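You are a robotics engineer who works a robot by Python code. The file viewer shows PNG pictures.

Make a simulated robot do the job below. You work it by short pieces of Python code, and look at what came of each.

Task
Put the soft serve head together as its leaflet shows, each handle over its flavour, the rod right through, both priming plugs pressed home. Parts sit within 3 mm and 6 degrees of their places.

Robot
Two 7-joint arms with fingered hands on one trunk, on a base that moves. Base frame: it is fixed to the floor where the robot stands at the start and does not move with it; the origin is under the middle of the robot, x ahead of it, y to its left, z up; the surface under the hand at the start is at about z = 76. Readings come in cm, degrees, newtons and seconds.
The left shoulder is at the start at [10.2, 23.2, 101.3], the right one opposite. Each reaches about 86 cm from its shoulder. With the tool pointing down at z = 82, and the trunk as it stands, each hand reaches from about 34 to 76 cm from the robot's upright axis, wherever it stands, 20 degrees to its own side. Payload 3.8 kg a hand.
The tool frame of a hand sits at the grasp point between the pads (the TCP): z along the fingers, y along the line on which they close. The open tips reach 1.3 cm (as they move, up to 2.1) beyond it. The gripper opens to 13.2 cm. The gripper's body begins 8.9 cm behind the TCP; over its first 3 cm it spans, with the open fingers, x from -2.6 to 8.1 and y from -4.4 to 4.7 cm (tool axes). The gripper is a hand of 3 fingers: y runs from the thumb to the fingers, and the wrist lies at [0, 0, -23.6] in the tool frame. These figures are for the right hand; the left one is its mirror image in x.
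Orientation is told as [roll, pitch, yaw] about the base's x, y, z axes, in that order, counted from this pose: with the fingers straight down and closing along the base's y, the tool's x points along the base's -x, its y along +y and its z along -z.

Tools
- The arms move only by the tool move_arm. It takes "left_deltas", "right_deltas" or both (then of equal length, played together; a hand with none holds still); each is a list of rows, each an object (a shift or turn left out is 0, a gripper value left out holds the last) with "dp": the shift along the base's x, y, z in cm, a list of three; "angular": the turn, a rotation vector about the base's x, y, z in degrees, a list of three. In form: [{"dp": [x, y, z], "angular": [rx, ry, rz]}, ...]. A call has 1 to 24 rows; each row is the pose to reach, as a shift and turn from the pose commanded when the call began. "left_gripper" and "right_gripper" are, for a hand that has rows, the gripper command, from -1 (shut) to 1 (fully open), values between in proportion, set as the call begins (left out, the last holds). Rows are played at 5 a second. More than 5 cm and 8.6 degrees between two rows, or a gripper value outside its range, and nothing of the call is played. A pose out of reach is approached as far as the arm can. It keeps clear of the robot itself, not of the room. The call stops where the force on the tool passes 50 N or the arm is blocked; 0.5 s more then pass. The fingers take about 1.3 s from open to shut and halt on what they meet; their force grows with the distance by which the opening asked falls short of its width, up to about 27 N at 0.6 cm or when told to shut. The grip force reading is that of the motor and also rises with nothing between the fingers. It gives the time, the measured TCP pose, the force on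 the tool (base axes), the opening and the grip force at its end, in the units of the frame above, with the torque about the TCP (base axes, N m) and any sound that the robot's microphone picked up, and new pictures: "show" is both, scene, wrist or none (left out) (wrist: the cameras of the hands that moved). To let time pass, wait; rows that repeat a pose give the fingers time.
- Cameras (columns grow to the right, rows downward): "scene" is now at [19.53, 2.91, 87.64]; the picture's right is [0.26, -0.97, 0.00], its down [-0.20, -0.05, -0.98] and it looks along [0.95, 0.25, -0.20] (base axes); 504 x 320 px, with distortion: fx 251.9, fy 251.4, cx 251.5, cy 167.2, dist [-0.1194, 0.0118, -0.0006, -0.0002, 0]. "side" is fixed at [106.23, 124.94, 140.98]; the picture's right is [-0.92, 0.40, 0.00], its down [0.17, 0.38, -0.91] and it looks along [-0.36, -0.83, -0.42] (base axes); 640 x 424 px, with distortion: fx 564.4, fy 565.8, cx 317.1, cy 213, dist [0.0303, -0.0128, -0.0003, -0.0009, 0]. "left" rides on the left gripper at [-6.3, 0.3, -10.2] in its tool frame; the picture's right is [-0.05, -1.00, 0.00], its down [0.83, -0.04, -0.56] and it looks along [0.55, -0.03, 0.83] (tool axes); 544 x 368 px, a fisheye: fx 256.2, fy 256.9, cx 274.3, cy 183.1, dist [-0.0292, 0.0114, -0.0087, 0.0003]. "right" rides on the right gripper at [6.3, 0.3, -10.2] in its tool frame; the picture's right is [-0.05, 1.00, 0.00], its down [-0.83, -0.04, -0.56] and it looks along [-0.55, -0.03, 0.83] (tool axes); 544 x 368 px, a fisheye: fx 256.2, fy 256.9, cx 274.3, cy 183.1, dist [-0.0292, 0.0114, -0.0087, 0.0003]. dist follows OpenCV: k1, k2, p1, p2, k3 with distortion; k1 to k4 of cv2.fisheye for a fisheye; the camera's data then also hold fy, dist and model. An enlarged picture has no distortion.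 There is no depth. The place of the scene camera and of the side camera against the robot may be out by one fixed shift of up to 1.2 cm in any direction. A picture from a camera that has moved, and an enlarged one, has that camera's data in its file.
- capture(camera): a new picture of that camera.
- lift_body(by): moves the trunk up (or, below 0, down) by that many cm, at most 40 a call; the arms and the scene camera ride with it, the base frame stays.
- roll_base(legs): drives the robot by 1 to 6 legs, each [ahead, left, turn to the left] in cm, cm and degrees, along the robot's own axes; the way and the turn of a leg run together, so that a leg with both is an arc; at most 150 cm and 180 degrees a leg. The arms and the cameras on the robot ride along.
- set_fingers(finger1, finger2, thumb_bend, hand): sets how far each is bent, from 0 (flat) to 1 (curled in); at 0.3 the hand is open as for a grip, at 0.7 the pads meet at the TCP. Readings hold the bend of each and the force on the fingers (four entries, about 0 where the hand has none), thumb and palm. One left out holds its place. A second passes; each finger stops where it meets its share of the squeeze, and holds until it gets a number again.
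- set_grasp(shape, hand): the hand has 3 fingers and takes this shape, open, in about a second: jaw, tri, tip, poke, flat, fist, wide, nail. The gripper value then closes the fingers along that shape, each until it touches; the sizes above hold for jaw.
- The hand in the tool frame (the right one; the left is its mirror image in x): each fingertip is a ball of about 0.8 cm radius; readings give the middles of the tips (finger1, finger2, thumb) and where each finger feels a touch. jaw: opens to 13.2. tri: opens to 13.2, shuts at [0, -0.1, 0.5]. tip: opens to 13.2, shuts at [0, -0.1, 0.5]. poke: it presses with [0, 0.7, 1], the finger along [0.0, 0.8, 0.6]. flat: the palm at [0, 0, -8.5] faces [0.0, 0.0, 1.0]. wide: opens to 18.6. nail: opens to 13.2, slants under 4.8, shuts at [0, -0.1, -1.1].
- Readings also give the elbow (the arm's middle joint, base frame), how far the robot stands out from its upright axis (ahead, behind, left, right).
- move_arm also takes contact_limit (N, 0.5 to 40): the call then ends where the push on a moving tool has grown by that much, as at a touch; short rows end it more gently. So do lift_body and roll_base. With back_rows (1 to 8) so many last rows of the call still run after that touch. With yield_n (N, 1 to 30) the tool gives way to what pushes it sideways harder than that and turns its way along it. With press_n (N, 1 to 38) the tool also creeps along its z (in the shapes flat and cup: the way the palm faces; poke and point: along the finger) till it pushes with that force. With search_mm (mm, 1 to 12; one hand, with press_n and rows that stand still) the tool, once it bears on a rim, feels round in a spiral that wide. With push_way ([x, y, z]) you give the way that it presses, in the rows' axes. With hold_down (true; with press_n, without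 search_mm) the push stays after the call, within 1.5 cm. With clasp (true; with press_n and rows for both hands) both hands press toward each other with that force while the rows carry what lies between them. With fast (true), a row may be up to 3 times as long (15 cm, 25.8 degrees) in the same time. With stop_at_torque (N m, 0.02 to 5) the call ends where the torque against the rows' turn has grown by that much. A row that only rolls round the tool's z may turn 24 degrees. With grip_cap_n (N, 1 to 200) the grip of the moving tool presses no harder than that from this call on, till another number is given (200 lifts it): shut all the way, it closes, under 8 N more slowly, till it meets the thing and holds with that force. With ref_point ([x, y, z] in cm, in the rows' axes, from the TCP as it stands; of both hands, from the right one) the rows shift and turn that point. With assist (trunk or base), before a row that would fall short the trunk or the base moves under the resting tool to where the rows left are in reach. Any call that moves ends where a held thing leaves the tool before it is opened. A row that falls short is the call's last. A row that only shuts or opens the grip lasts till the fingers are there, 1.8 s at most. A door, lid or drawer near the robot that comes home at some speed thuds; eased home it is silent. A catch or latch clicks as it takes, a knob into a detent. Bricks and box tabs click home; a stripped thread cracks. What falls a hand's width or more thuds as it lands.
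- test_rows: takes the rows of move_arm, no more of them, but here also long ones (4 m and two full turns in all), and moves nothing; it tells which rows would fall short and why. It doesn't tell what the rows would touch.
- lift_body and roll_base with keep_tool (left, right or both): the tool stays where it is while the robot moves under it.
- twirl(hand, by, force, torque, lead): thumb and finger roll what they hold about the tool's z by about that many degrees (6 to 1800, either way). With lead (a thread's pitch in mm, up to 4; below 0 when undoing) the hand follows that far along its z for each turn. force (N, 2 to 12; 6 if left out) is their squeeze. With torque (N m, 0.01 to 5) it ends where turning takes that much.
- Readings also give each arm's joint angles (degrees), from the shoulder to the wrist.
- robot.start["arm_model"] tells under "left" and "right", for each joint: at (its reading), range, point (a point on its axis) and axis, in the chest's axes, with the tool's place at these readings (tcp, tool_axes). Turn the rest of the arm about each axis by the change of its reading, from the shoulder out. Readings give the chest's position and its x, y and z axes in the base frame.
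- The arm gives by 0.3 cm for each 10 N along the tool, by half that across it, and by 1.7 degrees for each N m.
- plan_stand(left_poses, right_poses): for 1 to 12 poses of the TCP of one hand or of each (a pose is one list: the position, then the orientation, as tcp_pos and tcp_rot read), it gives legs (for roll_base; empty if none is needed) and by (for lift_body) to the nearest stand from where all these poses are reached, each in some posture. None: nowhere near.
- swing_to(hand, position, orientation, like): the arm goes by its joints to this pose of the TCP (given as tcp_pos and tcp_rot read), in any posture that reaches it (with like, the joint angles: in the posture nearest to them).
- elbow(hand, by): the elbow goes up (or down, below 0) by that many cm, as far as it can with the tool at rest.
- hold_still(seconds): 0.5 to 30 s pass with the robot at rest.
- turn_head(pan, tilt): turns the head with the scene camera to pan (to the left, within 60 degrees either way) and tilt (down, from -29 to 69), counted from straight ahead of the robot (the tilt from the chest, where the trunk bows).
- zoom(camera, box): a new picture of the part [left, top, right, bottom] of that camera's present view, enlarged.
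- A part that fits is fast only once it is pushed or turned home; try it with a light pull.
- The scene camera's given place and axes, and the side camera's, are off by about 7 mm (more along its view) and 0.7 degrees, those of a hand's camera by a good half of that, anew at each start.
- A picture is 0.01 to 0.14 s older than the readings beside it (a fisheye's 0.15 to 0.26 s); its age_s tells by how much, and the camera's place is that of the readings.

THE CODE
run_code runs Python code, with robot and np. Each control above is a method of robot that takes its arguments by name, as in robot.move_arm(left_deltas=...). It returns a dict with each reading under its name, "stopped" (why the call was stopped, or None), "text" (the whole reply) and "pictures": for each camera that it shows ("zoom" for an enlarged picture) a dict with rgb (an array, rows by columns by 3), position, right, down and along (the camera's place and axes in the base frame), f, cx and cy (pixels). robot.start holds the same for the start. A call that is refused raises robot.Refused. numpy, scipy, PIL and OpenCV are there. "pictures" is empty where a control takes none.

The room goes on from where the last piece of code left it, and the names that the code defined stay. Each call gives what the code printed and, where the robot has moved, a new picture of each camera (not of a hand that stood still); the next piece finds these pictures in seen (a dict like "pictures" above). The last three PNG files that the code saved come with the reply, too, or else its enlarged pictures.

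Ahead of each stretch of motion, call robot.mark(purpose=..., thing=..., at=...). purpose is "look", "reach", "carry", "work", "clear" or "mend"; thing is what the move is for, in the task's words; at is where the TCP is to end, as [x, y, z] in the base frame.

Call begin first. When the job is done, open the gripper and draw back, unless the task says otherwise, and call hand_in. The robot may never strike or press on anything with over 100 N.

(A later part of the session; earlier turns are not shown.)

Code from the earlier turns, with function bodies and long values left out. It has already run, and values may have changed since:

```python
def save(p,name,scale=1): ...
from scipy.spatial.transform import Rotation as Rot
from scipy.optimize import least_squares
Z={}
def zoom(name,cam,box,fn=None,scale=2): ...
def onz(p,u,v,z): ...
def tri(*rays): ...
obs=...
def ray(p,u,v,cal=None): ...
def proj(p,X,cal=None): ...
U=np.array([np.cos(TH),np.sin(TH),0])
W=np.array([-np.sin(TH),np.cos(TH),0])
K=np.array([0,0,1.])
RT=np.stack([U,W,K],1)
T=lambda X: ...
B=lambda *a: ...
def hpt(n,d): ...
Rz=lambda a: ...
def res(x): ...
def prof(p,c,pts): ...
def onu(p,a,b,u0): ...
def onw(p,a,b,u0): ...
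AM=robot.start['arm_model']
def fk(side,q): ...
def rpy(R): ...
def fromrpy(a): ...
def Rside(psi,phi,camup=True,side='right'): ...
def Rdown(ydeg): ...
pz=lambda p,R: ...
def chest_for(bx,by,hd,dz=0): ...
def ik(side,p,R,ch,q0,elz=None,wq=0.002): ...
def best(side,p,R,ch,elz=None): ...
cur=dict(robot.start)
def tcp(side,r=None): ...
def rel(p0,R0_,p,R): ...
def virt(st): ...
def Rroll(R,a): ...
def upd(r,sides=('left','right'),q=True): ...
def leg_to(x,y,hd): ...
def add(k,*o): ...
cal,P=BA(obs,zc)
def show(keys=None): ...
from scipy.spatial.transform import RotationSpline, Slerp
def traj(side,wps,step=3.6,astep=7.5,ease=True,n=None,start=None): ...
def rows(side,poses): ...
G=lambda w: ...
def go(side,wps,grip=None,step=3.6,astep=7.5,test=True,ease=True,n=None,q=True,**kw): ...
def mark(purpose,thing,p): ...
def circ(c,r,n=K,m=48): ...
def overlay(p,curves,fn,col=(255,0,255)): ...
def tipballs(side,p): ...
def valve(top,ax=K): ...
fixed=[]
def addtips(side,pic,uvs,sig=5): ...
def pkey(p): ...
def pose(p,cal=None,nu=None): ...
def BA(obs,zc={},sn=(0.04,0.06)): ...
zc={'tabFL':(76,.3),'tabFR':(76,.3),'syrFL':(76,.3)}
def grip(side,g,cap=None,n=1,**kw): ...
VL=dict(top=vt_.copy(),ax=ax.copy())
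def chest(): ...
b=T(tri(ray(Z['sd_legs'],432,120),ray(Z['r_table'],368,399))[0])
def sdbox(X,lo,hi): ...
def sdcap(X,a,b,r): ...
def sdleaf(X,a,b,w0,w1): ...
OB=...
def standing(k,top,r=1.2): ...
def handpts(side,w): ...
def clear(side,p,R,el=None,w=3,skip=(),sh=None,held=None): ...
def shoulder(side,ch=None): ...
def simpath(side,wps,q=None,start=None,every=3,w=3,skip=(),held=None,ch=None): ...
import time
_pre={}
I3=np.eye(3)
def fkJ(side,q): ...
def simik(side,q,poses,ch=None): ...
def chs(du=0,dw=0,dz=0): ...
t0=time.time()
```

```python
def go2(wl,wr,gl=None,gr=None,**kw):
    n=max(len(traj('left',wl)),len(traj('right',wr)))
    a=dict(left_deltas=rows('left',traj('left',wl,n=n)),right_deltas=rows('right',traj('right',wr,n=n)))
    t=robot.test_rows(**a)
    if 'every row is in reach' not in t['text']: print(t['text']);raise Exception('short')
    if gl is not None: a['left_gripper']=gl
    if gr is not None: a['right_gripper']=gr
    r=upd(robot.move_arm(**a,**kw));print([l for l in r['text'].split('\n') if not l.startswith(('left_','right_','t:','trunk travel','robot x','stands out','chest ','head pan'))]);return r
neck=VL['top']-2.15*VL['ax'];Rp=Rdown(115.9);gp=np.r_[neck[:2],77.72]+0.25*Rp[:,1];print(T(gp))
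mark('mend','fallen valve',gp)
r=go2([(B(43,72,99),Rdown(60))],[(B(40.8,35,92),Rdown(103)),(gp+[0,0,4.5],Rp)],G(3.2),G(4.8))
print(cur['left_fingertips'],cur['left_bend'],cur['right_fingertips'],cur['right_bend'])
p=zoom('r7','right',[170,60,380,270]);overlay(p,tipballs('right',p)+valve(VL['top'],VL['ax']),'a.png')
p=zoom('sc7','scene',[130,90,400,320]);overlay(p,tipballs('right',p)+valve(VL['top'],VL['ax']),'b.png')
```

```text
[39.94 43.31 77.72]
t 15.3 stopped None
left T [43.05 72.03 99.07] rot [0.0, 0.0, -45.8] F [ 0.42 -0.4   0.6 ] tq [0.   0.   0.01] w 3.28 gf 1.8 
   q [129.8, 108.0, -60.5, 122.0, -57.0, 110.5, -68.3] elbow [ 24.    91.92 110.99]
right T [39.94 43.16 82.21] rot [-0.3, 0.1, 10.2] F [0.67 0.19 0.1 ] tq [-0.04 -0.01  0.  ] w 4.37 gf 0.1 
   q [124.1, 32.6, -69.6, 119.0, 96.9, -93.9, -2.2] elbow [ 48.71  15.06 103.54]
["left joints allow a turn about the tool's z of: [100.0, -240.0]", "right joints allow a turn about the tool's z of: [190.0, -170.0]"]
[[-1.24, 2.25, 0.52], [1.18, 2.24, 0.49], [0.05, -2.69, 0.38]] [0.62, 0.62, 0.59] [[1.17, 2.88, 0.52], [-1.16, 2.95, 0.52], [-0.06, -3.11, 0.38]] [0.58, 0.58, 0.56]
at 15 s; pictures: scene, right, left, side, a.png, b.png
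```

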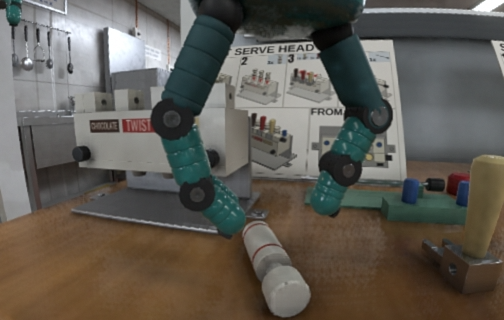

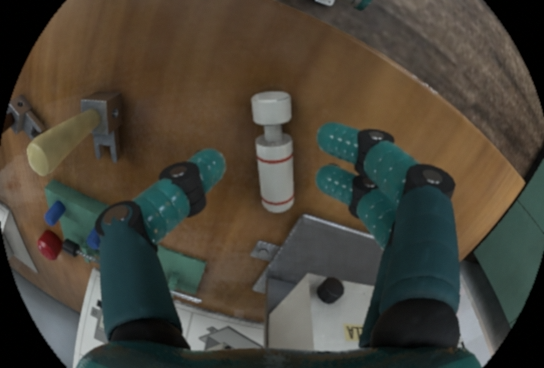

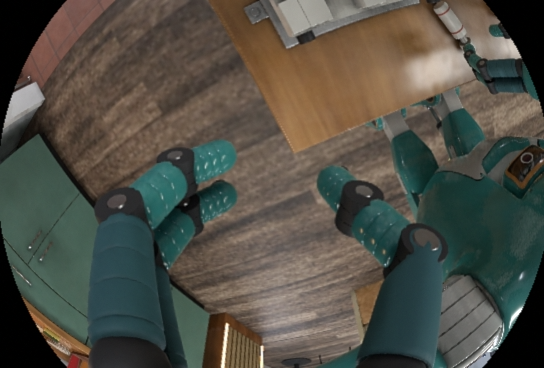

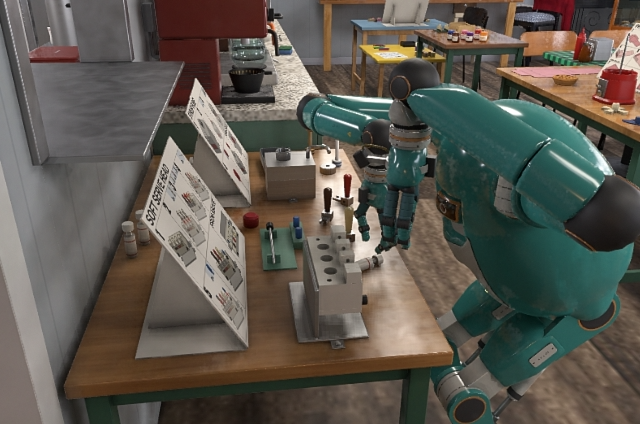

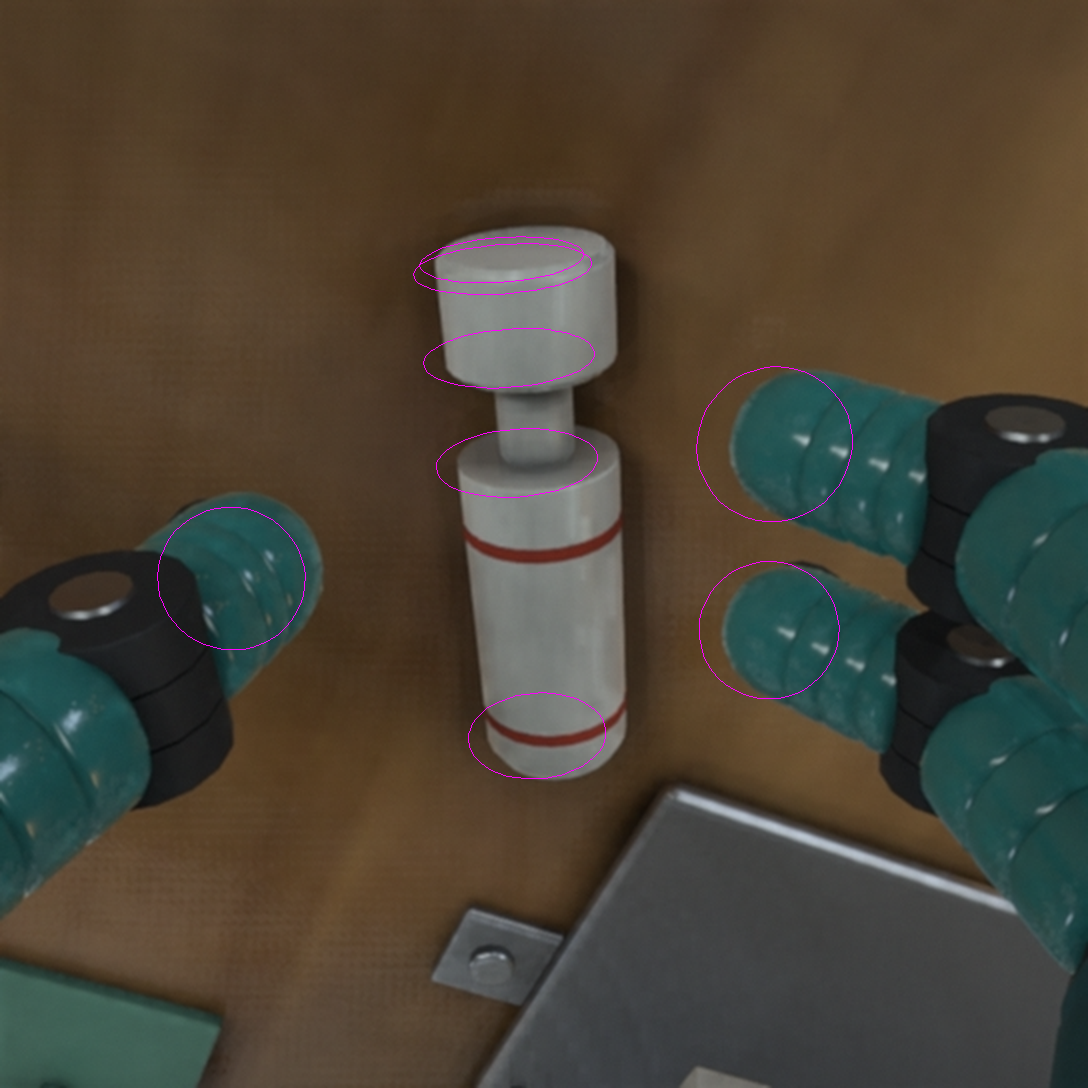

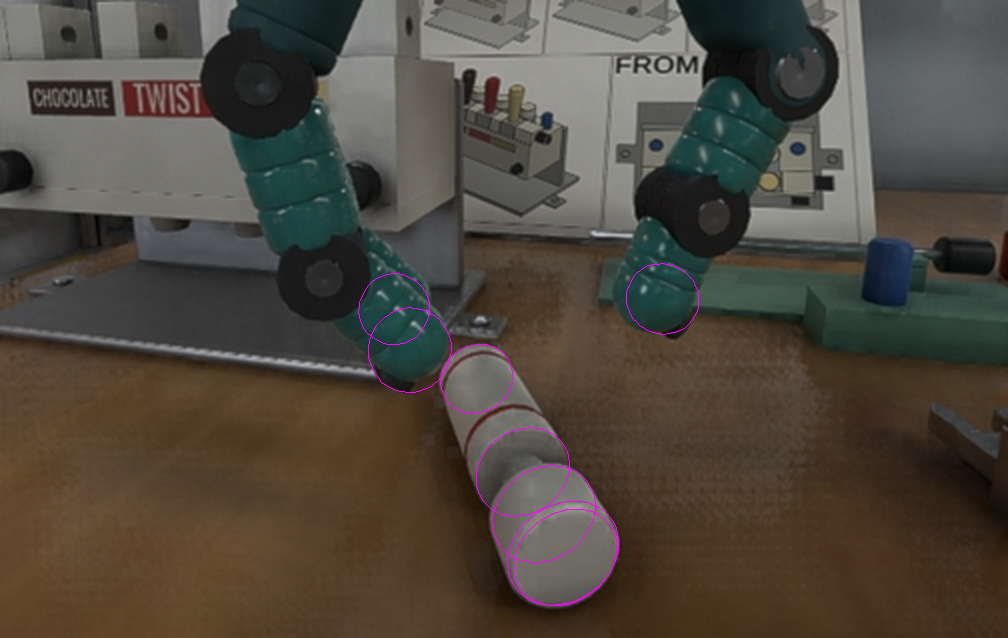

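```python
add('vl_top',('r7',525,250));add('screwH',('r7',491,962));add('plateFR',('r7',675,790))
addtips('right','r7',[(805,447),(788,632),(250,565)],12);addtips('right','sc7',[(411,344),None,(655,298)],5)
fixed[:3]=[f[:4]+(12,) for f in fixed[:3]]
BA(obs,zc);show(['vl_top','hC','hT','hV','pL','pR','rodhole','rh4','yel','brn','red','vA','vB','plL','plR','tabFL','screwH','plateFR'])
for n,X,u,v,s in fixed: print(n,proj(Z[n],X)[0]-[u,v])
neck=P['vl_top']-2.15*VL['ax'];gp=np.r_[neck[:2],77.72]+0.25*Rp[:,1];print(T(gp))
```

```text
{'scene': array([0.25, 0.94, 0.35, 0.43, 0.39, 0.27]), 'side': array([ 0.27,  0.49, -0.11, -0.52,  0.51, -0.2 ]), 'left': array([ 0.12, -0.38,  0.16,  0.08, -0.01,  0.05]), 'right': array([ 0.25,  0.2 , -0.14, -0.09, -0.62,  0.  ])} rms 0.55
vl_top [37.92 42.1  77.28] [3.1, 1.1, 1.1]
hC [52.85 62.8  87.63] [0.9, 3.5, 0.4]
hT [52.8  58.21 87.63] [0.6, 2.6, 0.3]
hV [52.76 53.61 87.63] [0.5, 2.4, 0.3]
pL [53.53 65.9  87.62] [1.0, 1.5, 0.3]
pR [53.39 50.51 87.61] [0.4, 0.5, 0.1]
rodhole [49.3  49.08 88.7 ] [1.0, 1.0, 0.2, 2.4]
rh4 [49.43 64.29 88.71] [0.0, 0.3]
yel [42.98 30.31 84.68] [4.3, 1.1, 1.5, 2.3, 1.0]
brn [46.13 17.99 84.69] [2.9, 0.9, 0.9, 4.6]
red [39.11  9.14 84.74] [0.4, 1.6, 2.3]
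vA [91.37 25.69 84.32] [1.0, 0.1, 4.2, 0.9]
vB [93.44 31.59 84.33] [0.9, 0.7, 1.2]
plL [55.07 30.68 80.28] [2.3, 1.1, 3.1, 1.2]
plR [55.   24.69 80.27] [1.5, 0.9, 3.3, 1.9]
tabFL [32.59 73.74 76.01] [1.0, 0.6, 0.2, 0.3, 0.7]
screwH [52.14 47.08 76.56] [1.6, 0.7, 1.7, 1.4, 2.1]
plateFR [46.32 48.47 76.44] [1.3, 2.5, 1.4, 3.9, 1.6, 5.5]
l3 [-29.86 -16.79]
l3 [-30.   -12.73]
l3 [16.28  4.65]
sc3 [-0.81 -0.18]
sc3 [-0.22  2.33]
sc3 [3.07 0.78]
r7 [-4.97  3.33]
r7 [4.03 1.92]
r7 [10.69 17.74]
sc7 [-3.25  1.07]
sc7 [ 2.15 -2.72]
[39.75 43.26 77.72]
at 15 s; pictures: none, as the robot has not moved
```

```python
gp=B(39.8,43.25,77.72)
mark('mend','fallen valve',gp)
r=go('right',[(gp,Rp)],step=1.7)
grip('right',G(1.05))
p=zoom('r8','right',[200,60,350,260]);overlay(p,valve(P['vl_top'],VL['ax']),'a.png')
p=zoom('sc8','scene',[190,190,350,320],'b.png')
```

```text
t 16.5 stopped None
right T [39.82 43.31 77.72] rot [0.2, -0.2, 10.3] F [-0.04  1.24  0.4 ] tq [ 0.01  0.04 -0.05] w 4.68 gf 0.0 
   q [120.9, 32.0, -74.2, 120.0, 91.2, -90.2, -1.7] elbow [ 49.45  14.61 100.93]
["right joints allow a turn about the tool's z of: [170.0, -170.0]"]
t 18.0 stopped None
right T [39.83 43.3  77.7 ] rot [0.2, -0.2, 10.3] F [ 0.73 -0.73 -0.2 ] tq [-0.01  0.02 -0.01] w 1.56 gf 22.7 
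   q [120.9, 32.0, -74.2, 120.0, 91.2, -90.2, -1.8] elbow [ 49.45  14.61 100.93]
[[1.18, 1.51, 0.47], [-1.18, 1.38, 0.49], [0.02, -1.3, 0.31]] [11.7, 10.0, 0.0, 0.0, 24.8, 0.1]
["right joints allow a turn about the tool's z of: [170.0, -170.0]"]
at 18 s; pictures: scene, right, side, a.png, b.png
```

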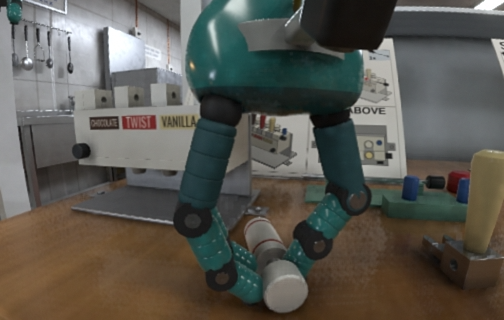

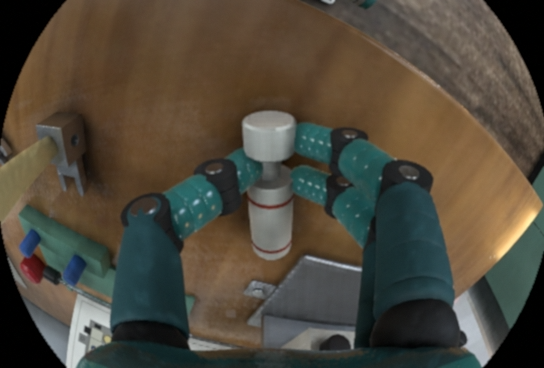

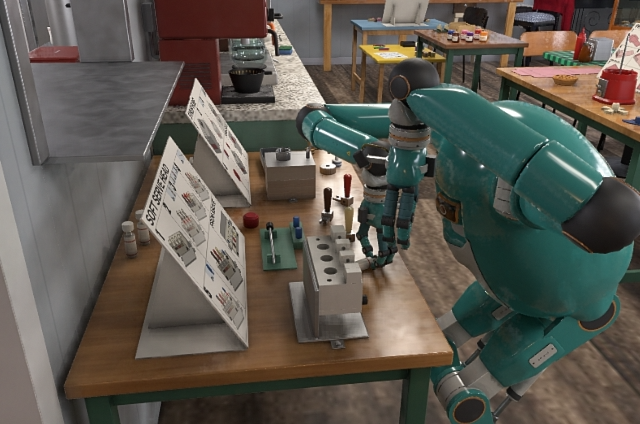

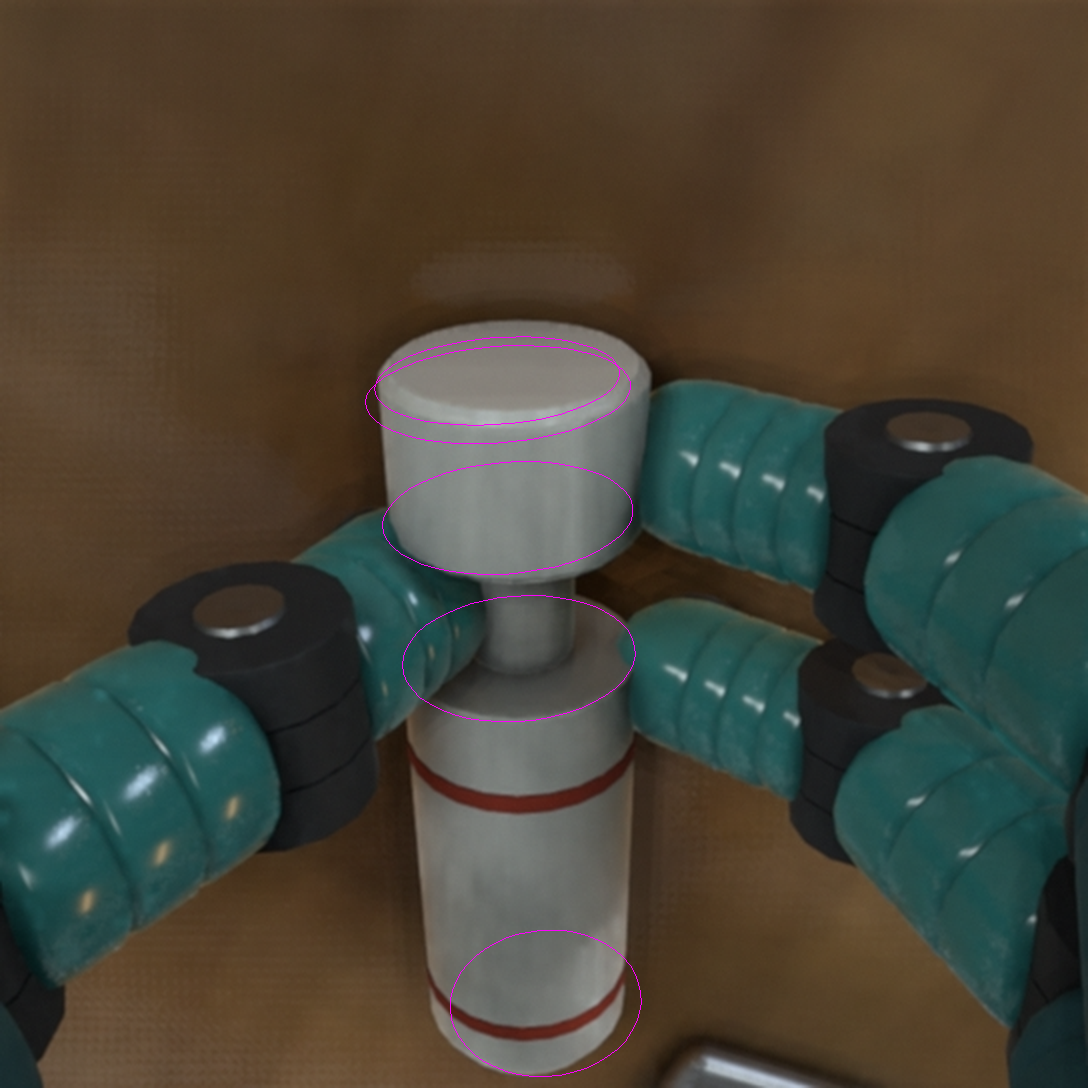

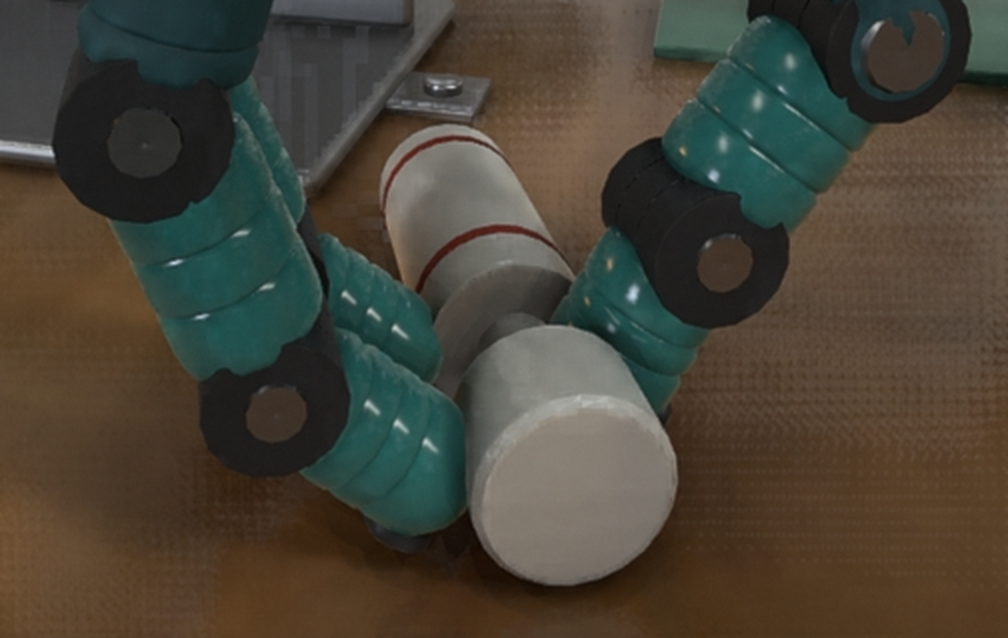

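```python
heldV=np.array([[x,-0.3,.45,1.25] for x in(1.5,0,-2,-4,-5.2)])
def simswing(side,p,R,like,elz=None,q0=None,w=2,held=None,skip=(),n=12):
    ch=chest();C,CA=ch;q1,e,pts=ik(side,p,R,ch,np.array(like,float),elz);q0=np.array(cur[side+'_joint angles']) if q0 is None else q0;print('goal',q1.round(0),round(e,2))
    for t in np.linspace(0,1,n):
        q=q0+t*(q1-q0);a,Rr,pts,_=fkJ(side,q);a=C+CA@a;Rr=CA@Rr;el=T(C+CA@pts[3]);print(round(t,2),T(a).round(0),'x',T(Rr[:,0]).round(1),'el',el.round(0),clear(side,a,Rr,el,w,skip,shoulder(side),held))
    return q1
a,R=tcp('right')
mark('carry','valve into the chocolate bore',B(53.1,62.4,91.5))
r=go('right',[(a+B(0.5,-0.5,10),Rp)],step=2.5)
print(cur['right_fingertips'],cur['right_finger forces'])
Rin=Rside(88,0);hov=np.r_[P['hC'][:2],97.2]-Rin@[0,-0.3,0.45]
q1=simswing('right',hov,Rin,[127,38,-102,102,96,25,87],107,held=heldV)
p=zoom('r9','right',[200,60,350,260],'a.png')
```

```text
t 19.6 stopped None
right T [40.31 42.98 87.67] rot [-0.2, -0.1, 9.7] F [ 0.6   0.07 -0.8 ] tq [0.01 0.   0.02] w 1.46 gf 17.3 
   q [129.4, 34.4, -64.5, 116.4, 104.3, -97.6, -3.3] elbow [ 48.62  14.74 106.46]
["right joints allow a turn about the tool's z of: [190.0, -170.0]"]
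[[1.23, 1.56, 0.55], [-1.24, 1.47, 0.53], [0.02, -1.37, 0.3]] [8.8, 8.2, 0.0, 0.0, 20.9, 0.0]
goal [131.  42. -98. 105.  98.  20.  91.] 0.0
0.0 [40. 43. 88.] x [-0.9 -0.4 -0. ] el [ 49.  15. 107.] [('body', 3.6), ('lug1', 3.9)]
0.09 [40. 46. 87.] x [-1.  -0.3  0. ] el [ 49.  14. 107.] [('body', 2.0), ('lug1', 2.4)]
0.18 [40. 50. 86.] x [-1.  -0.1  0.1] el [ 49.  14. 107.] [('body', 1.4), ('lug1', 2.2)]
0.27 [40. 53. 86.] x [-1.   0.1  0.2] el [ 49.  14. 107.] [('body', 1.1), ('lug1', 2.3)]
0.36 [41. 55. 86.] x [-0.9  0.2  0.3] el [ 49.  13. 107.] [('body', 0.7), ('lug2', 2.3)]
0.45 [42. 58. 87.] x [-0.8  0.3  0.4] el [ 49.  13. 107.] [('body', 0.1), ('lug2', 1.8)]
0.55 [44. 60. 88.] x [-0.7  0.4  0.6] el [ 49.  13. 107.] [('body', -0.7), ('lug3', 0.1)]
0.64 [45. 62. 90.] x [-0.6  0.4  0.7] el [ 49.  12. 107.] [('body', -1.7), ('lug3', -0.4)]
0.73 [47. 63. 91.] x [-0.4  0.3  0.8] el [ 48.  12. 107.] [('body', -2.3), ('lug3', -1.1)]
0.82 [49. 63. 93.] x [-0.3  0.3  0.9] el [ 48.  12. 107.] [('body', -0.9), ('lug3', -0.5)]
0.91 [51. 63. 95.] x [-0.1  0.1  1. ] el [ 48.  11. 107.] [('lug3', 0.3), ('lug4', 0.5)]
1.0 [53. 62. 97.] x [ 0. -0.  1.] el [ 48.  11. 107.] [('lug3', 2.0), ('lug4', 2.1)]
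at 20 s; pictures: scene, right, side, a.png
```

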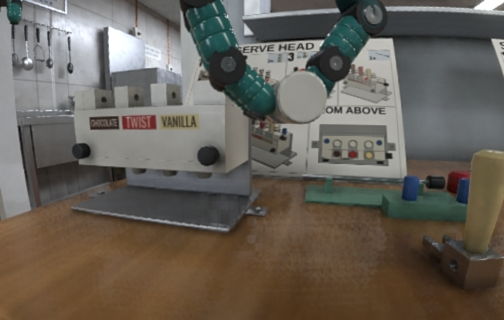

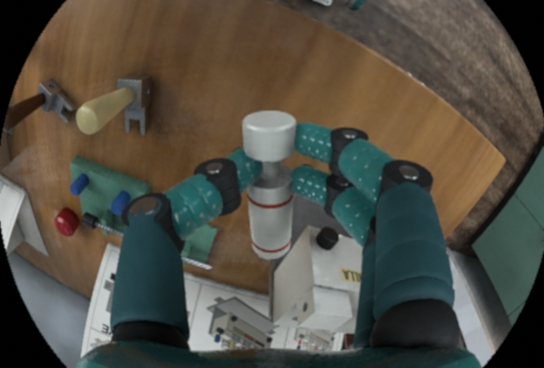

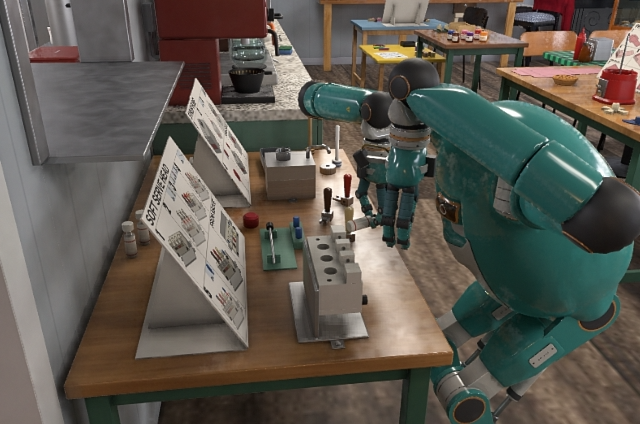

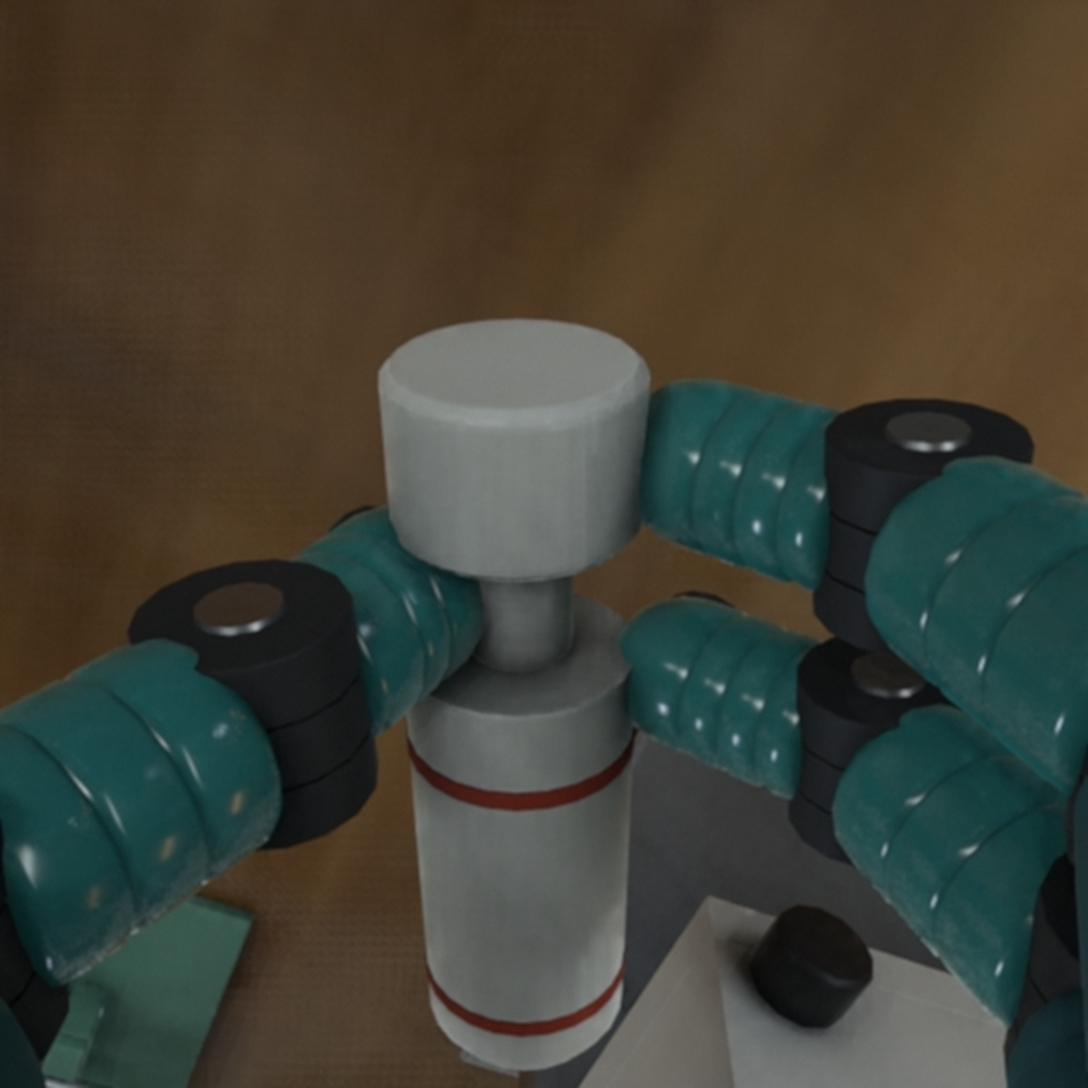

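```python
a,R=tcp('right')
def slerp(Ra,Rb,t): return Slerp([0,1],Rot.from_matrix([Ra,Rb]))(t).as_matrix()
print('rows only');simpath('right',[(B(42,45,94),slerp(R,Rin,.25)),(B(48,56,99),slerp(R,Rin,.75)),(hov,Rin)],held=heldV,w=2)
print('rows+swing');q,e=simpath('right',[(B(42,46,95),slerp(R,Rin,.15))],held=heldV,w=2)
q1=simswing('right',hov,Rin,[127,38,-102,102,96,25,87],106,q0=q,held=heldV)
```

```text
rows only
0 [40. 43. 89.] [129.  36. -63. 115. 106. -97.  -3.] 0.0 el [ 49.  14. 107.] [('body', 3.7), ('lug1', 3.9)]
3 [42. 44. 93.] [125.  40. -56. 108. 116. -92.   2.] 0.0 el [ 49.  11. 106.] [('lug1', 3.4), ('body', 4.3)]
6 [43. 46. 95.] [120.  43. -52. 103. 122. -84.   9.] 0.0 el [ 48.   9. 103.] [('lug1', 2.9), ('body', 4.5)]
9 [45. 50. 98.] [114.  43. -49. 101. 124. -72.  18.] 0.0 el [ 48.   8. 100.] [('lug1', 2.7), ('body', 4.8)]
12 [47. 54. 99.] [109.  42. -49. 102. 123. -56.  29.] 0.0 el [48.  7. 97.] [('lug1', 3.2), ('lug2', 3.5)]
15 [49. 58. 99.] [104.  41. -52. 105. 117. -35.  43.] 0.0 el [48.  7. 94.] [('lug2', 2.6), ('pump', 3.1)]
17 [52. 61. 98.] [104.  39. -59. 105. 109. -18.  57.] 0.0 el [48.  8. 94.] [('lug3', 1.8), ('pump', 2.9)]
18 [53. 62. 97.] [108.  40. -66. 105. 104.  -8.  67.] 0.0 el [48.  9. 95.] [('lug3', 1.8), ('lug4', 2.4)]
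19 [53. 62. 97.] [114.  41. -75. 105. 102.   2.  74.] 0.0 el [49.  9. 98.] [('lug3', 2.0), ('lug4', 2.1)]
rows+swing
0 [41. 43. 89.] [129.  35. -63. 115. 106. -97.  -3.] 0.0 el [ 49.  14. 107.] [('body', 3.3), ('lug1', 3.5)]
2 [41. 45. 93.] [130.  36. -59. 107. 112. -97.  -2.] 0.0 el [ 49.  14. 107.] [('lug1', 2.5), ('body', 3.8)]
3 [42. 46. 94.] [130.  36. -58. 104. 115. -96.  -1.] 0.0 el [ 48.  14. 108.] [('lug1', 2.9), ('body', 4.6)]
4 [42. 46. 95.] [130.  36. -57. 102. 116. -96.  -1.] 0.0 el [ 48.  14. 108.] [('lug1', 3.3), ('body', 5.1)]
goal [129.  42. -95. 105.  97.  18.  90.] 0.0
0.0 [42. 46. 95.] x [-1.  -0.2  0.2] el [ 48.  14. 108.] [('lug1', 3.3), ('body', 5.1)]
0.09 [43. 49. 94.] x [-1.  -0.1  0.2] el [ 48.  14. 108.] [('lug1', 1.4), ('body', 3.5)]
0.18 [43. 52. 93.] x [-1.   0.1  0.3] el [ 48.  13. 107.] [('lug1', 0.2), ('body', 2.4)]
0.27 [44. 55. 93.] x [-0.9  0.2  0.3] el [ 48.  13. 107.] [('lug2', 0.2), ('lug1', 0.4)]
0.36 [46. 58. 93.] x [-0.8  0.3  0.4] el [ 48.  13. 107.] [('lug2', -1.4), ('body', 0.8)]
0.45 [47. 60. 93.] x [-0.7  0.4  0.6] el [ 48.  12. 107.] [('lug2', -0.5), ('lug3', 0.2)]
0.55 [48. 61. 93.] x [-0.6  0.4  0.7] el [ 49.  12. 107.] [('lug3', -1.2), ('body', 0.1)]
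0.64 [49. 62. 93.] x [-0.5  0.4  0.8] el [ 48.  12. 107.] [('lug3', -0.8), ('body', 0.2)]
0.73 [51. 63. 94.] x [-0.4  0.3  0.9] el [ 48.  11. 106.] [('lug3', 0.1), ('body', 0.5)]
0.82 [52. 63. 95.] x [-0.3  0.2  0.9] el [ 48.  11. 106.] [('lug3', 0.8), ('body', 1.1)]
0.91 [52. 63. 96.] x [-0.1  0.1  1. ] el [ 48.  11. 106.] [('lug3', 1.4), ('lug4', 1.5)]
1.0 [53. 62. 97.] x [ 0. -0.  1.] el [ 48.  10. 106.] [('lug3', 2.0), ('lug4', 2.1)]
at 20 s; pictures: none, as the robot has not moved
```

```python
Rin=Rside(88,0)@Rz(2.5);hov=np.r_[P['hC'][:2],97.3]-Rin@[0,-0.3,0.45]
mark('carry','valve into the chocolate bore',hov-[0,0,6])
r=go('right',[(B(42,44.5,95),slerp(R,Rin,.25)),(B(48.5,56,100),slerp(R,Rin,.78)),(hov,Rin)],step=3,astep=7.5)
print(cur['right_fingertips'],cur['right_finger forces'])
p=zoom('r10','right',[190,90,370,330],'a.png');zoom('sc10','scene',[60,0,230,125],'b.png');zoom('sd10','side',[290,190,380,290],'c.png')
```

```text
t 24.3 stopped None
right T [52.99 62.3  97.25] rot [-94.5, 87.7, 157.7] F [-0.1  -0.03 -0.2 ] tq [ 0.02 -0.02  0.01] w 1.41 gf 16.1 
   q [114.8, 40.8, -77.1, 104.7, 107.3, 3.6, 72.0] elbow [48.64  9.09 99.24]
["right joints allow a turn about the tool's z of: [160.0, -280.0]"]
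[[1.23, 1.56, 0.55], [-1.24, 1.47, 0.53], [0.02, -1.37, 0.3]] [7.6, 7.2, 0.0, 0.0, 19.8, 0.0]
at 24 s; pictures: scene, right, side, a.png, b.png, c.png
```

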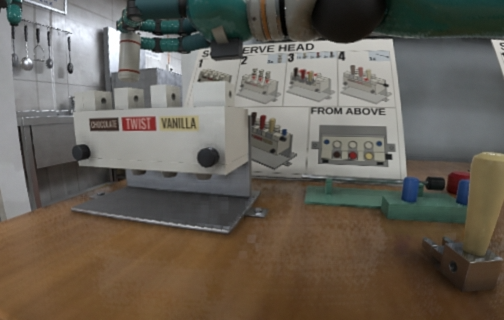

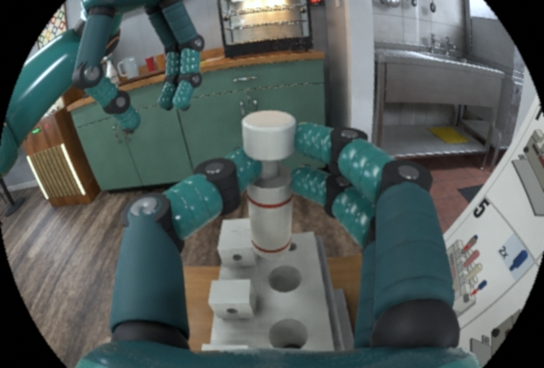

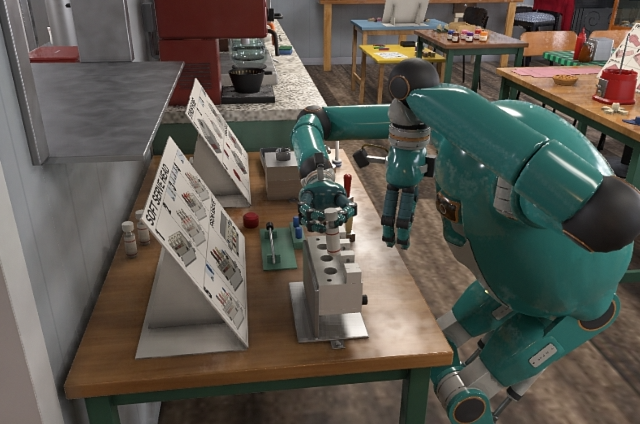

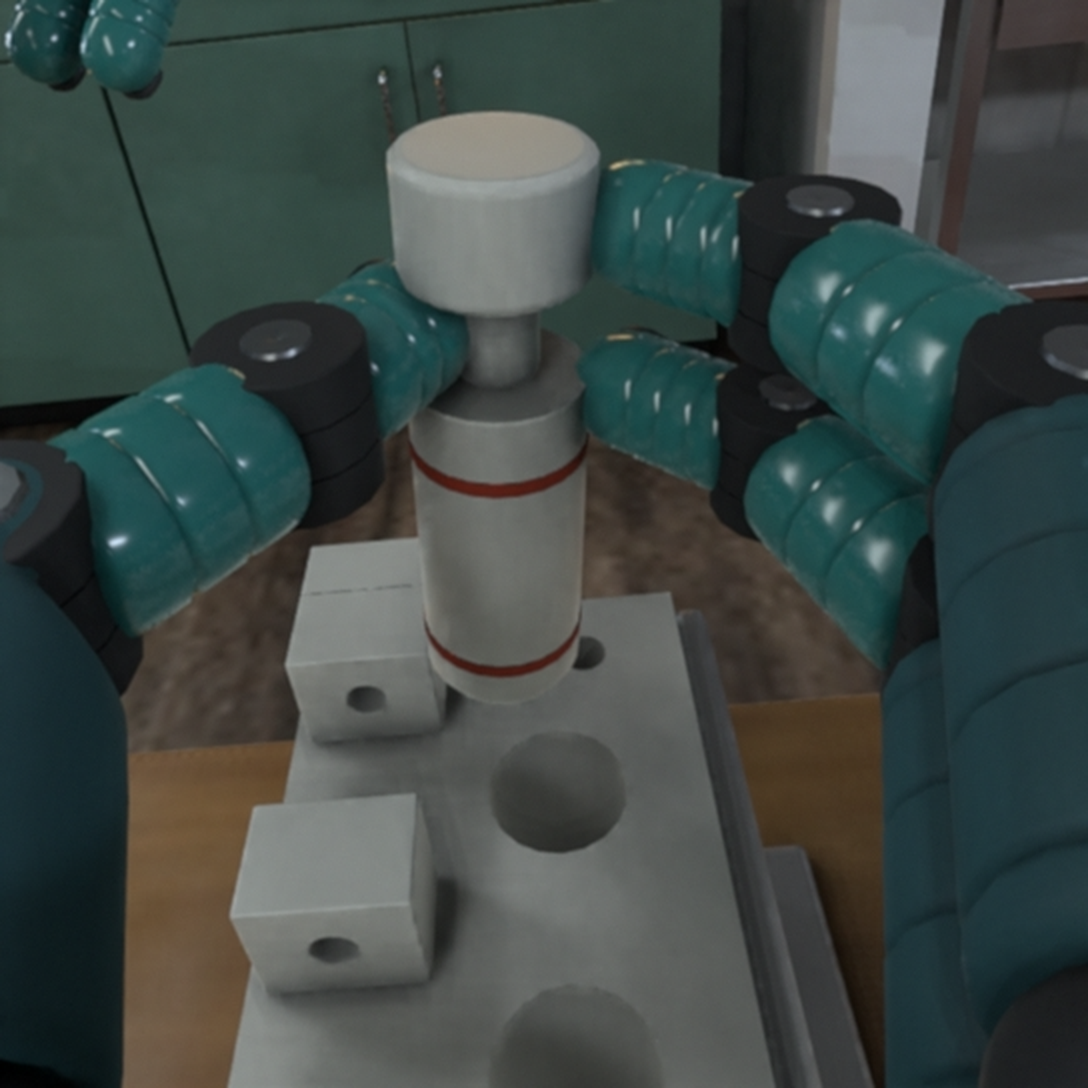

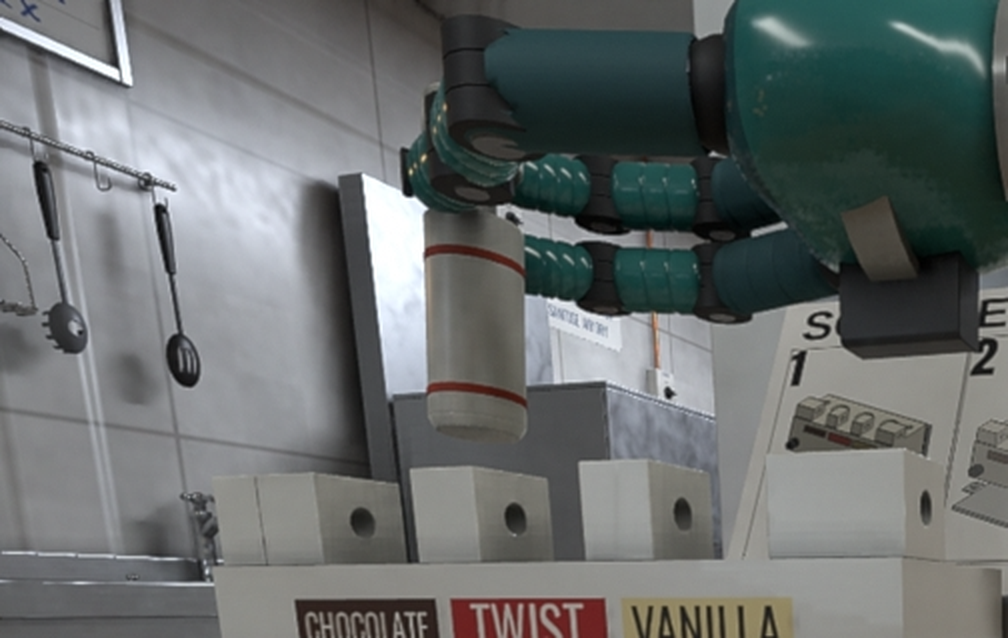

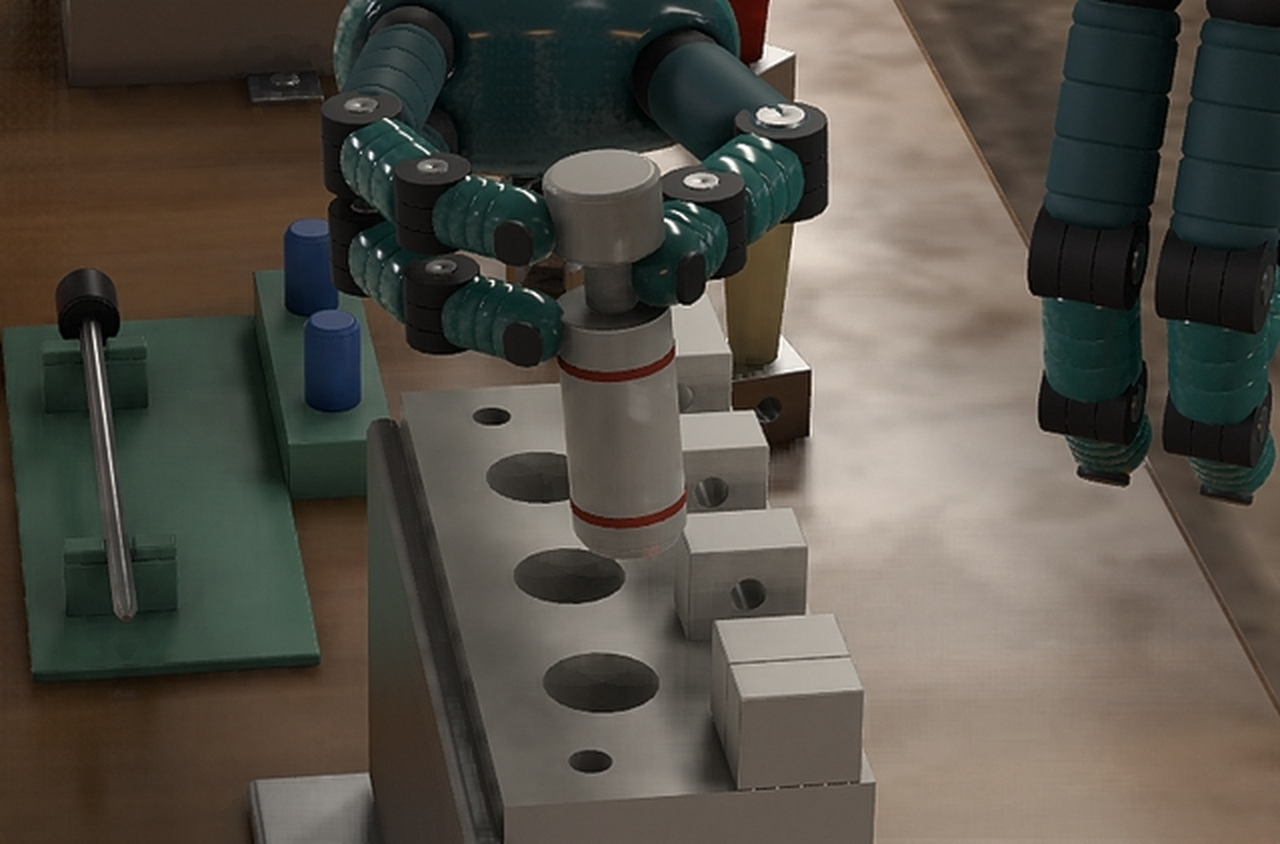

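```python
a,R=tcp('right')
def rb(x): return np.concatenate([proj(Z['sc10'],a+R@np.array(t))[0]-uv for t,uv in [((x[0],-x[1],x[2]),(840,346)),((x[0],-x[1],x[3]),(958,344)),((x[0],x[1],x[2]),(862,358)),((x[0],x[1],x[3]),(978,351))]])
s=least_squares(rb,[-4.3,1.5,-11,-14]);print('box',s.x,s.fun)
add('hC',('r10',558,790));add('rh4',('r10',365,698));add('rh3',('r10',334,949));add('lug3TRR',('r10',409,902));add('lug3TRF',('r10',231,916));add('lug3TLF',('r10',254,806));add('lug3TLR',('r10',415,795));add('lug4TRF',('r10',286,665));add('lug4TLF',('r10',311,547));add('cornerRL',('r10',668,592))
add('rh4',('sc10',362,522));add('rh3',('sc10',515,518));add('rh2',('sc10',682,514));add('rodhole',('sc10',925,507))
BA(obs,zc);show(['hC','hT','hV','pL','pR','rodhole','rh4','vA','vB'])
def fitcyl(pts,x0,ends=(),r=1.2):
    # x: top point (3), tilt (2); pts: silhouette pixels
    def geo(x): ax=x[3]*U+x[4]*W+K;return x[:3],ax/np.linalg.norm(ax)
    def res(x):
        top,ax=geo(x);out=[]
        for n,u,v,*rr in pts:
            o,d=ray(Z[n],u,v);m=np.cross(d,ax);out.append((abs((top-o)@m)/np.linalg.norm(m)-(rr[0] if rr else r))/0.02)
        for n,u,v,h in ends:
            o,d=ray(Z[n],u,v);out+=list(np.cross(top-h*ax-o,d)/0.04)
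        return np.array(out)
    s=least_squares(res,np.r_[x0,0,0]);print('fit res',np.round(s.fun,1));return geo(s.x)
sil=[('r10',388,170),('r10',599,165),('r10',411,445),('r10',587,445),('r10',425,622),('r10',580,622),('sc10',425,250),('sc10',525,270),('sc10',427,388),('sc10',527,400),('sd10',544,185),('sd10',662,185),('sd10',559,362),('sd10',676,350),('sd10',572,506),('sd10',686,496)]
top,ax=fitcyl(sil,a+[0,0,2],[('r10',493,146,0),('sd10',603,174,0)])
print('top',T(top),'axis',T(ax)*57.3,'bottom',T(top-8.3*ax),'tool',R.T@(top-2.15*ax-a),R.T@ax*57.3)
```

```text
box [ -4.52   0.59 -10.29 -13.34] [ 0.89  1.64  1.83 -5.06 -0.64  2.31 -2.19  1.4 ]
{'scene': array([0.25, 0.91, 0.38, 0.47, 0.43, 0.27]), 'side': array([ 0.13,  0.43, -0.26, -0.53,  0.53, -0.14]), 'left': array([ 0.1 , -0.4 ,  0.03,  0.08, -0.03,  0.08]), 'right': array([ 0.17,  0.29, -0.18, -0.1 , -0.58,  0.05])} rms 0.55
hC [52.95 62.82 87.66] [2.6, 2.9, 0.4, 1.2]
hT [52.91 58.25 87.68] [0.5, 2.3, 0.2]
hV [52.86 53.64 87.68] [0.5, 2.2, 0.3]
pL [53.64 65.95 87.68] [0.9, 0.9, 0.1]
pR [53.49 50.54 87.67] [0.5, 0.4, 0.2]
rodhole [49.4  49.1  88.76] [1.2, 0.9, 0.4, 2.6, 0.2]
rh4 [49.51 64.33 88.78] [0.9, 0.9, 0.8, 0.1]
vA [91.48 25.65 84.4 ] [1.1, 0.1, 4.4, 1.0]
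vB [93.56 31.56 84.42] [0.9, 0.7, 1.2]
fit res [-1.   1.8 -0.7  1.3  0.2  1.4 -0.9  0.5  1.   0.4 -1.6  1.1 -0.5  2.1 -0.5  0.5 -0.  -0.2 -0.6  0.2  0.4 -1. ]
top [53.11 62.79 99.63] axis [ 5.24 -0.96 57.05] bottom [52.35 62.93 91.37] tool [ 0.23 -0.11  0.53] [57.22  2.98 -0.6 ]
at 24 s; pictures: none, as the robot has not moved
```

```python
_hp=handpts
def handpts(side,w):
    sx=1 if side=='right' else -1
    return np.r_[_hp(side,w),[[-sx*3.7,y,z,1.1] for y in(-.4,.4) for z in(-11.1,-12.6)]]
def align(a,b):
    c=np.cross(a,b);n=np.linalg.norm(c);return Rot.from_rotvec(c/n*np.arctan2(n,a@b)).as_matrix() if n>1e-9 else np.eye(3)
a,R=tcp('right');bt=R.T@(top-8.3*ax-a);axt=R.T@ax
Rn=Rz(32)@align(ax,K)@R
def at(pt,Rn,bt): return pt-Rn@bt
bore=P['hC'].copy()
simpath('right',[(at(bore+[0,0,.6],Rn,bt),Rn),(at(bore-[0,0,2.2],Rn,bt),Rn)],w=1.5,every=2)
for w in (1.5,3.6): print(w,clear('right',at(bore-[0,0,2.2],Rn,bt),Rn,w=w))
```

```text
0 [53. 62. 97.] [ 96.  31. -52. 101. 100. -21.  64.] 0.0 el [47. 11. 88.] [('brn', 0.4), ('red', 0.7)]
2 [53. 62. 96.] [ 93.  22. -41.  86. 120. -44.  35.] 0.0 el [46. 15. 86.] [('brn', -3.1), ('red', 0.7)]
3 [53. 62. 96.] [ 94.  19. -38.  77. 125. -55.  26.] 0.0 el [46. 17. 86.] [('brn', -4.4), ('red', 2.3)]
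4 [53. 62. 95.] [ 96.  15. -37.  67. 128. -65.  19.] 0.0 el [46. 19. 87.] [('brn', -3.5), ('body', 2.7)]
6 [53. 62. 91.] [ 95.  13. -38.  62. 129. -69.  13.] 0.0 el [45. 20. 86.] [('brn', -3.7), ('lug2', 0.4)]
1.5 [('lug2', 0.4), ('lug3', 0.5)]
3.6 [('lug2', 0.1), ('lug3', 0.3)]
at 24 s; pictures: none, as the robot has not moved
```

```python
tgt=at(bore+[0,0,.6],Rn,bt)
for elz in (105,110):
    q,e,pts=ik('right',a,R,chest(),np.array(cur['right_joint angles']),elz);print(elz,q.round(0))
    simpath('right',[(tgt,Rn),(at(bore-[0,0,2.2],Rn,bt),Rn)],q,w=1.5,every=2)
heldV=np.array([np.r_[bt+axt*h,1.2] for h in(1.2,3,5,7.2)])
q1=simswing('right',at(bore+[0,0,1.5],Rn,bt),Rn,[120,20,-90,65,30,35,150],103,held=heldV,w=1.5)
```

```text
105 [127.  42. -92. 105.  97.  16.  90.]
0 [53. 62. 97.] [126.  42. -92. 101.  73.  16. 113.] 0.0 el [ 49.  10. 105.] [('lug1', 3.1), ('lug2', 4.6)]
2 [53. 62. 96.] [ 136.   35. -108.   87.   54.   41.  137.] 0.0 el [ 48.  15. 109.] [('body', 3.9), ('lug1', 4.5)]
4 [53. 62. 95.] [ 135.   26. -114.   68.   44.   62.  147.] 0.0 el [ 48.  19. 107.] [('body', 2.7), ('lug2', 3.4)]
6 [53. 62. 91.] [ 132.   23. -115.   63.   42.   66.  146.] 0.0 el [ 49.  21. 104.] [('lug2', 0.4), ('lug3', 0.5)]
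110 [ 137.   40. -105.  105.  100.   27.   95.]
0 [53. 62. 97.] [ 136.   40. -105.  101.   86.   27.  107.] 0.0 el [ 48.  12. 109.] [('lug1', 3.1), ('lug2', 4.6)]
2 [53. 62. 96.] [ 140.   34. -115.   87.   62.   45.  133.] 0.0 el [ 48.  16. 110.] [('body', 3.9), ('lug1', 4.5)]
4 [53. 62. 95.] [ 138.   25. -119.   68.   50.   64.  144.] 0.0 el [ 48.  20. 108.] [('body', 2.7), ('lug2', 3.4)]
6 [53. 62. 91.] [ 134.   22. -120.   63.   48.   68.  144.] 0.0 el [ 48.  22. 105.] [('lug2', 0.4), ('lug3', 0.5)]
goal [127.  27. -97.  65.  24.  60. 158.] 0.0
0.0 [53. 62. 97.] x [ 0. -0.  1.] el [49.  9. 99.] [('lug4', 2.3), ('lug3', 2.3)]
0.09 [55. 63. 98.] x [ 0.  -0.1  1. ] el [49. 10. 99.] [('lug1', 3.8), ('lug4', 4.4)]
0.18 [57. 63. 99.] x [ 0.  -0.1  1. ] el [ 49.  11. 100.] [('lug1', 5.0), ('body', 5.1)]
0.27 [ 58.  63. 100.] x [-0.  -0.2  1. ] el [ 49.  12. 100.] [('body', 5.4), ('lug1', 6.0)]
0.36 [ 59.  64. 101.] x [-0.  -0.2  1. ] el [ 49.  12. 100.] [('body', 5.8), ('lug1', 6.6)]
0.45 [ 59.  64. 102.] x [-0.  -0.3  1. ] el [ 49.  13. 101.] [('body', 6.0), ('lug1', 7.0)]
0.55 [ 58.  64. 102.] x [-0.  -0.3  1. ] el [ 49.  14. 101.] [('body', 6.1), ('lug1', 7.2)]
0.64 [ 57.  64. 101.] x [-0.  -0.3  1. ] el [ 49.  15. 101.] [('body', 6.0), ('lug1', 7.2)]
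0.73 [ 56.  64. 101.] x [-0.  -0.3  1. ] el [ 49.  16. 102.] [('body', 5.6), ('lug4', 7.0)]
0.82 [55. 64. 99.] x [-0.  -0.2  1. ] el [ 49.  16. 102.] [('body', 5.1), ('lug4', 5.1)]
0.91 [54. 63. 97.] x [-0.  -0.1  1. ] el [ 49.  17. 103.] [('lug4', 2.9), ('lug3', 3.7)]
1.0 [53. 62. 95.] x [-0.1 -0.   1. ] el [ 49.  18. 103.] [('lug3', 1.4), ('body', 1.5)]
at 24 s; pictures: none, as the robot has not moved
```

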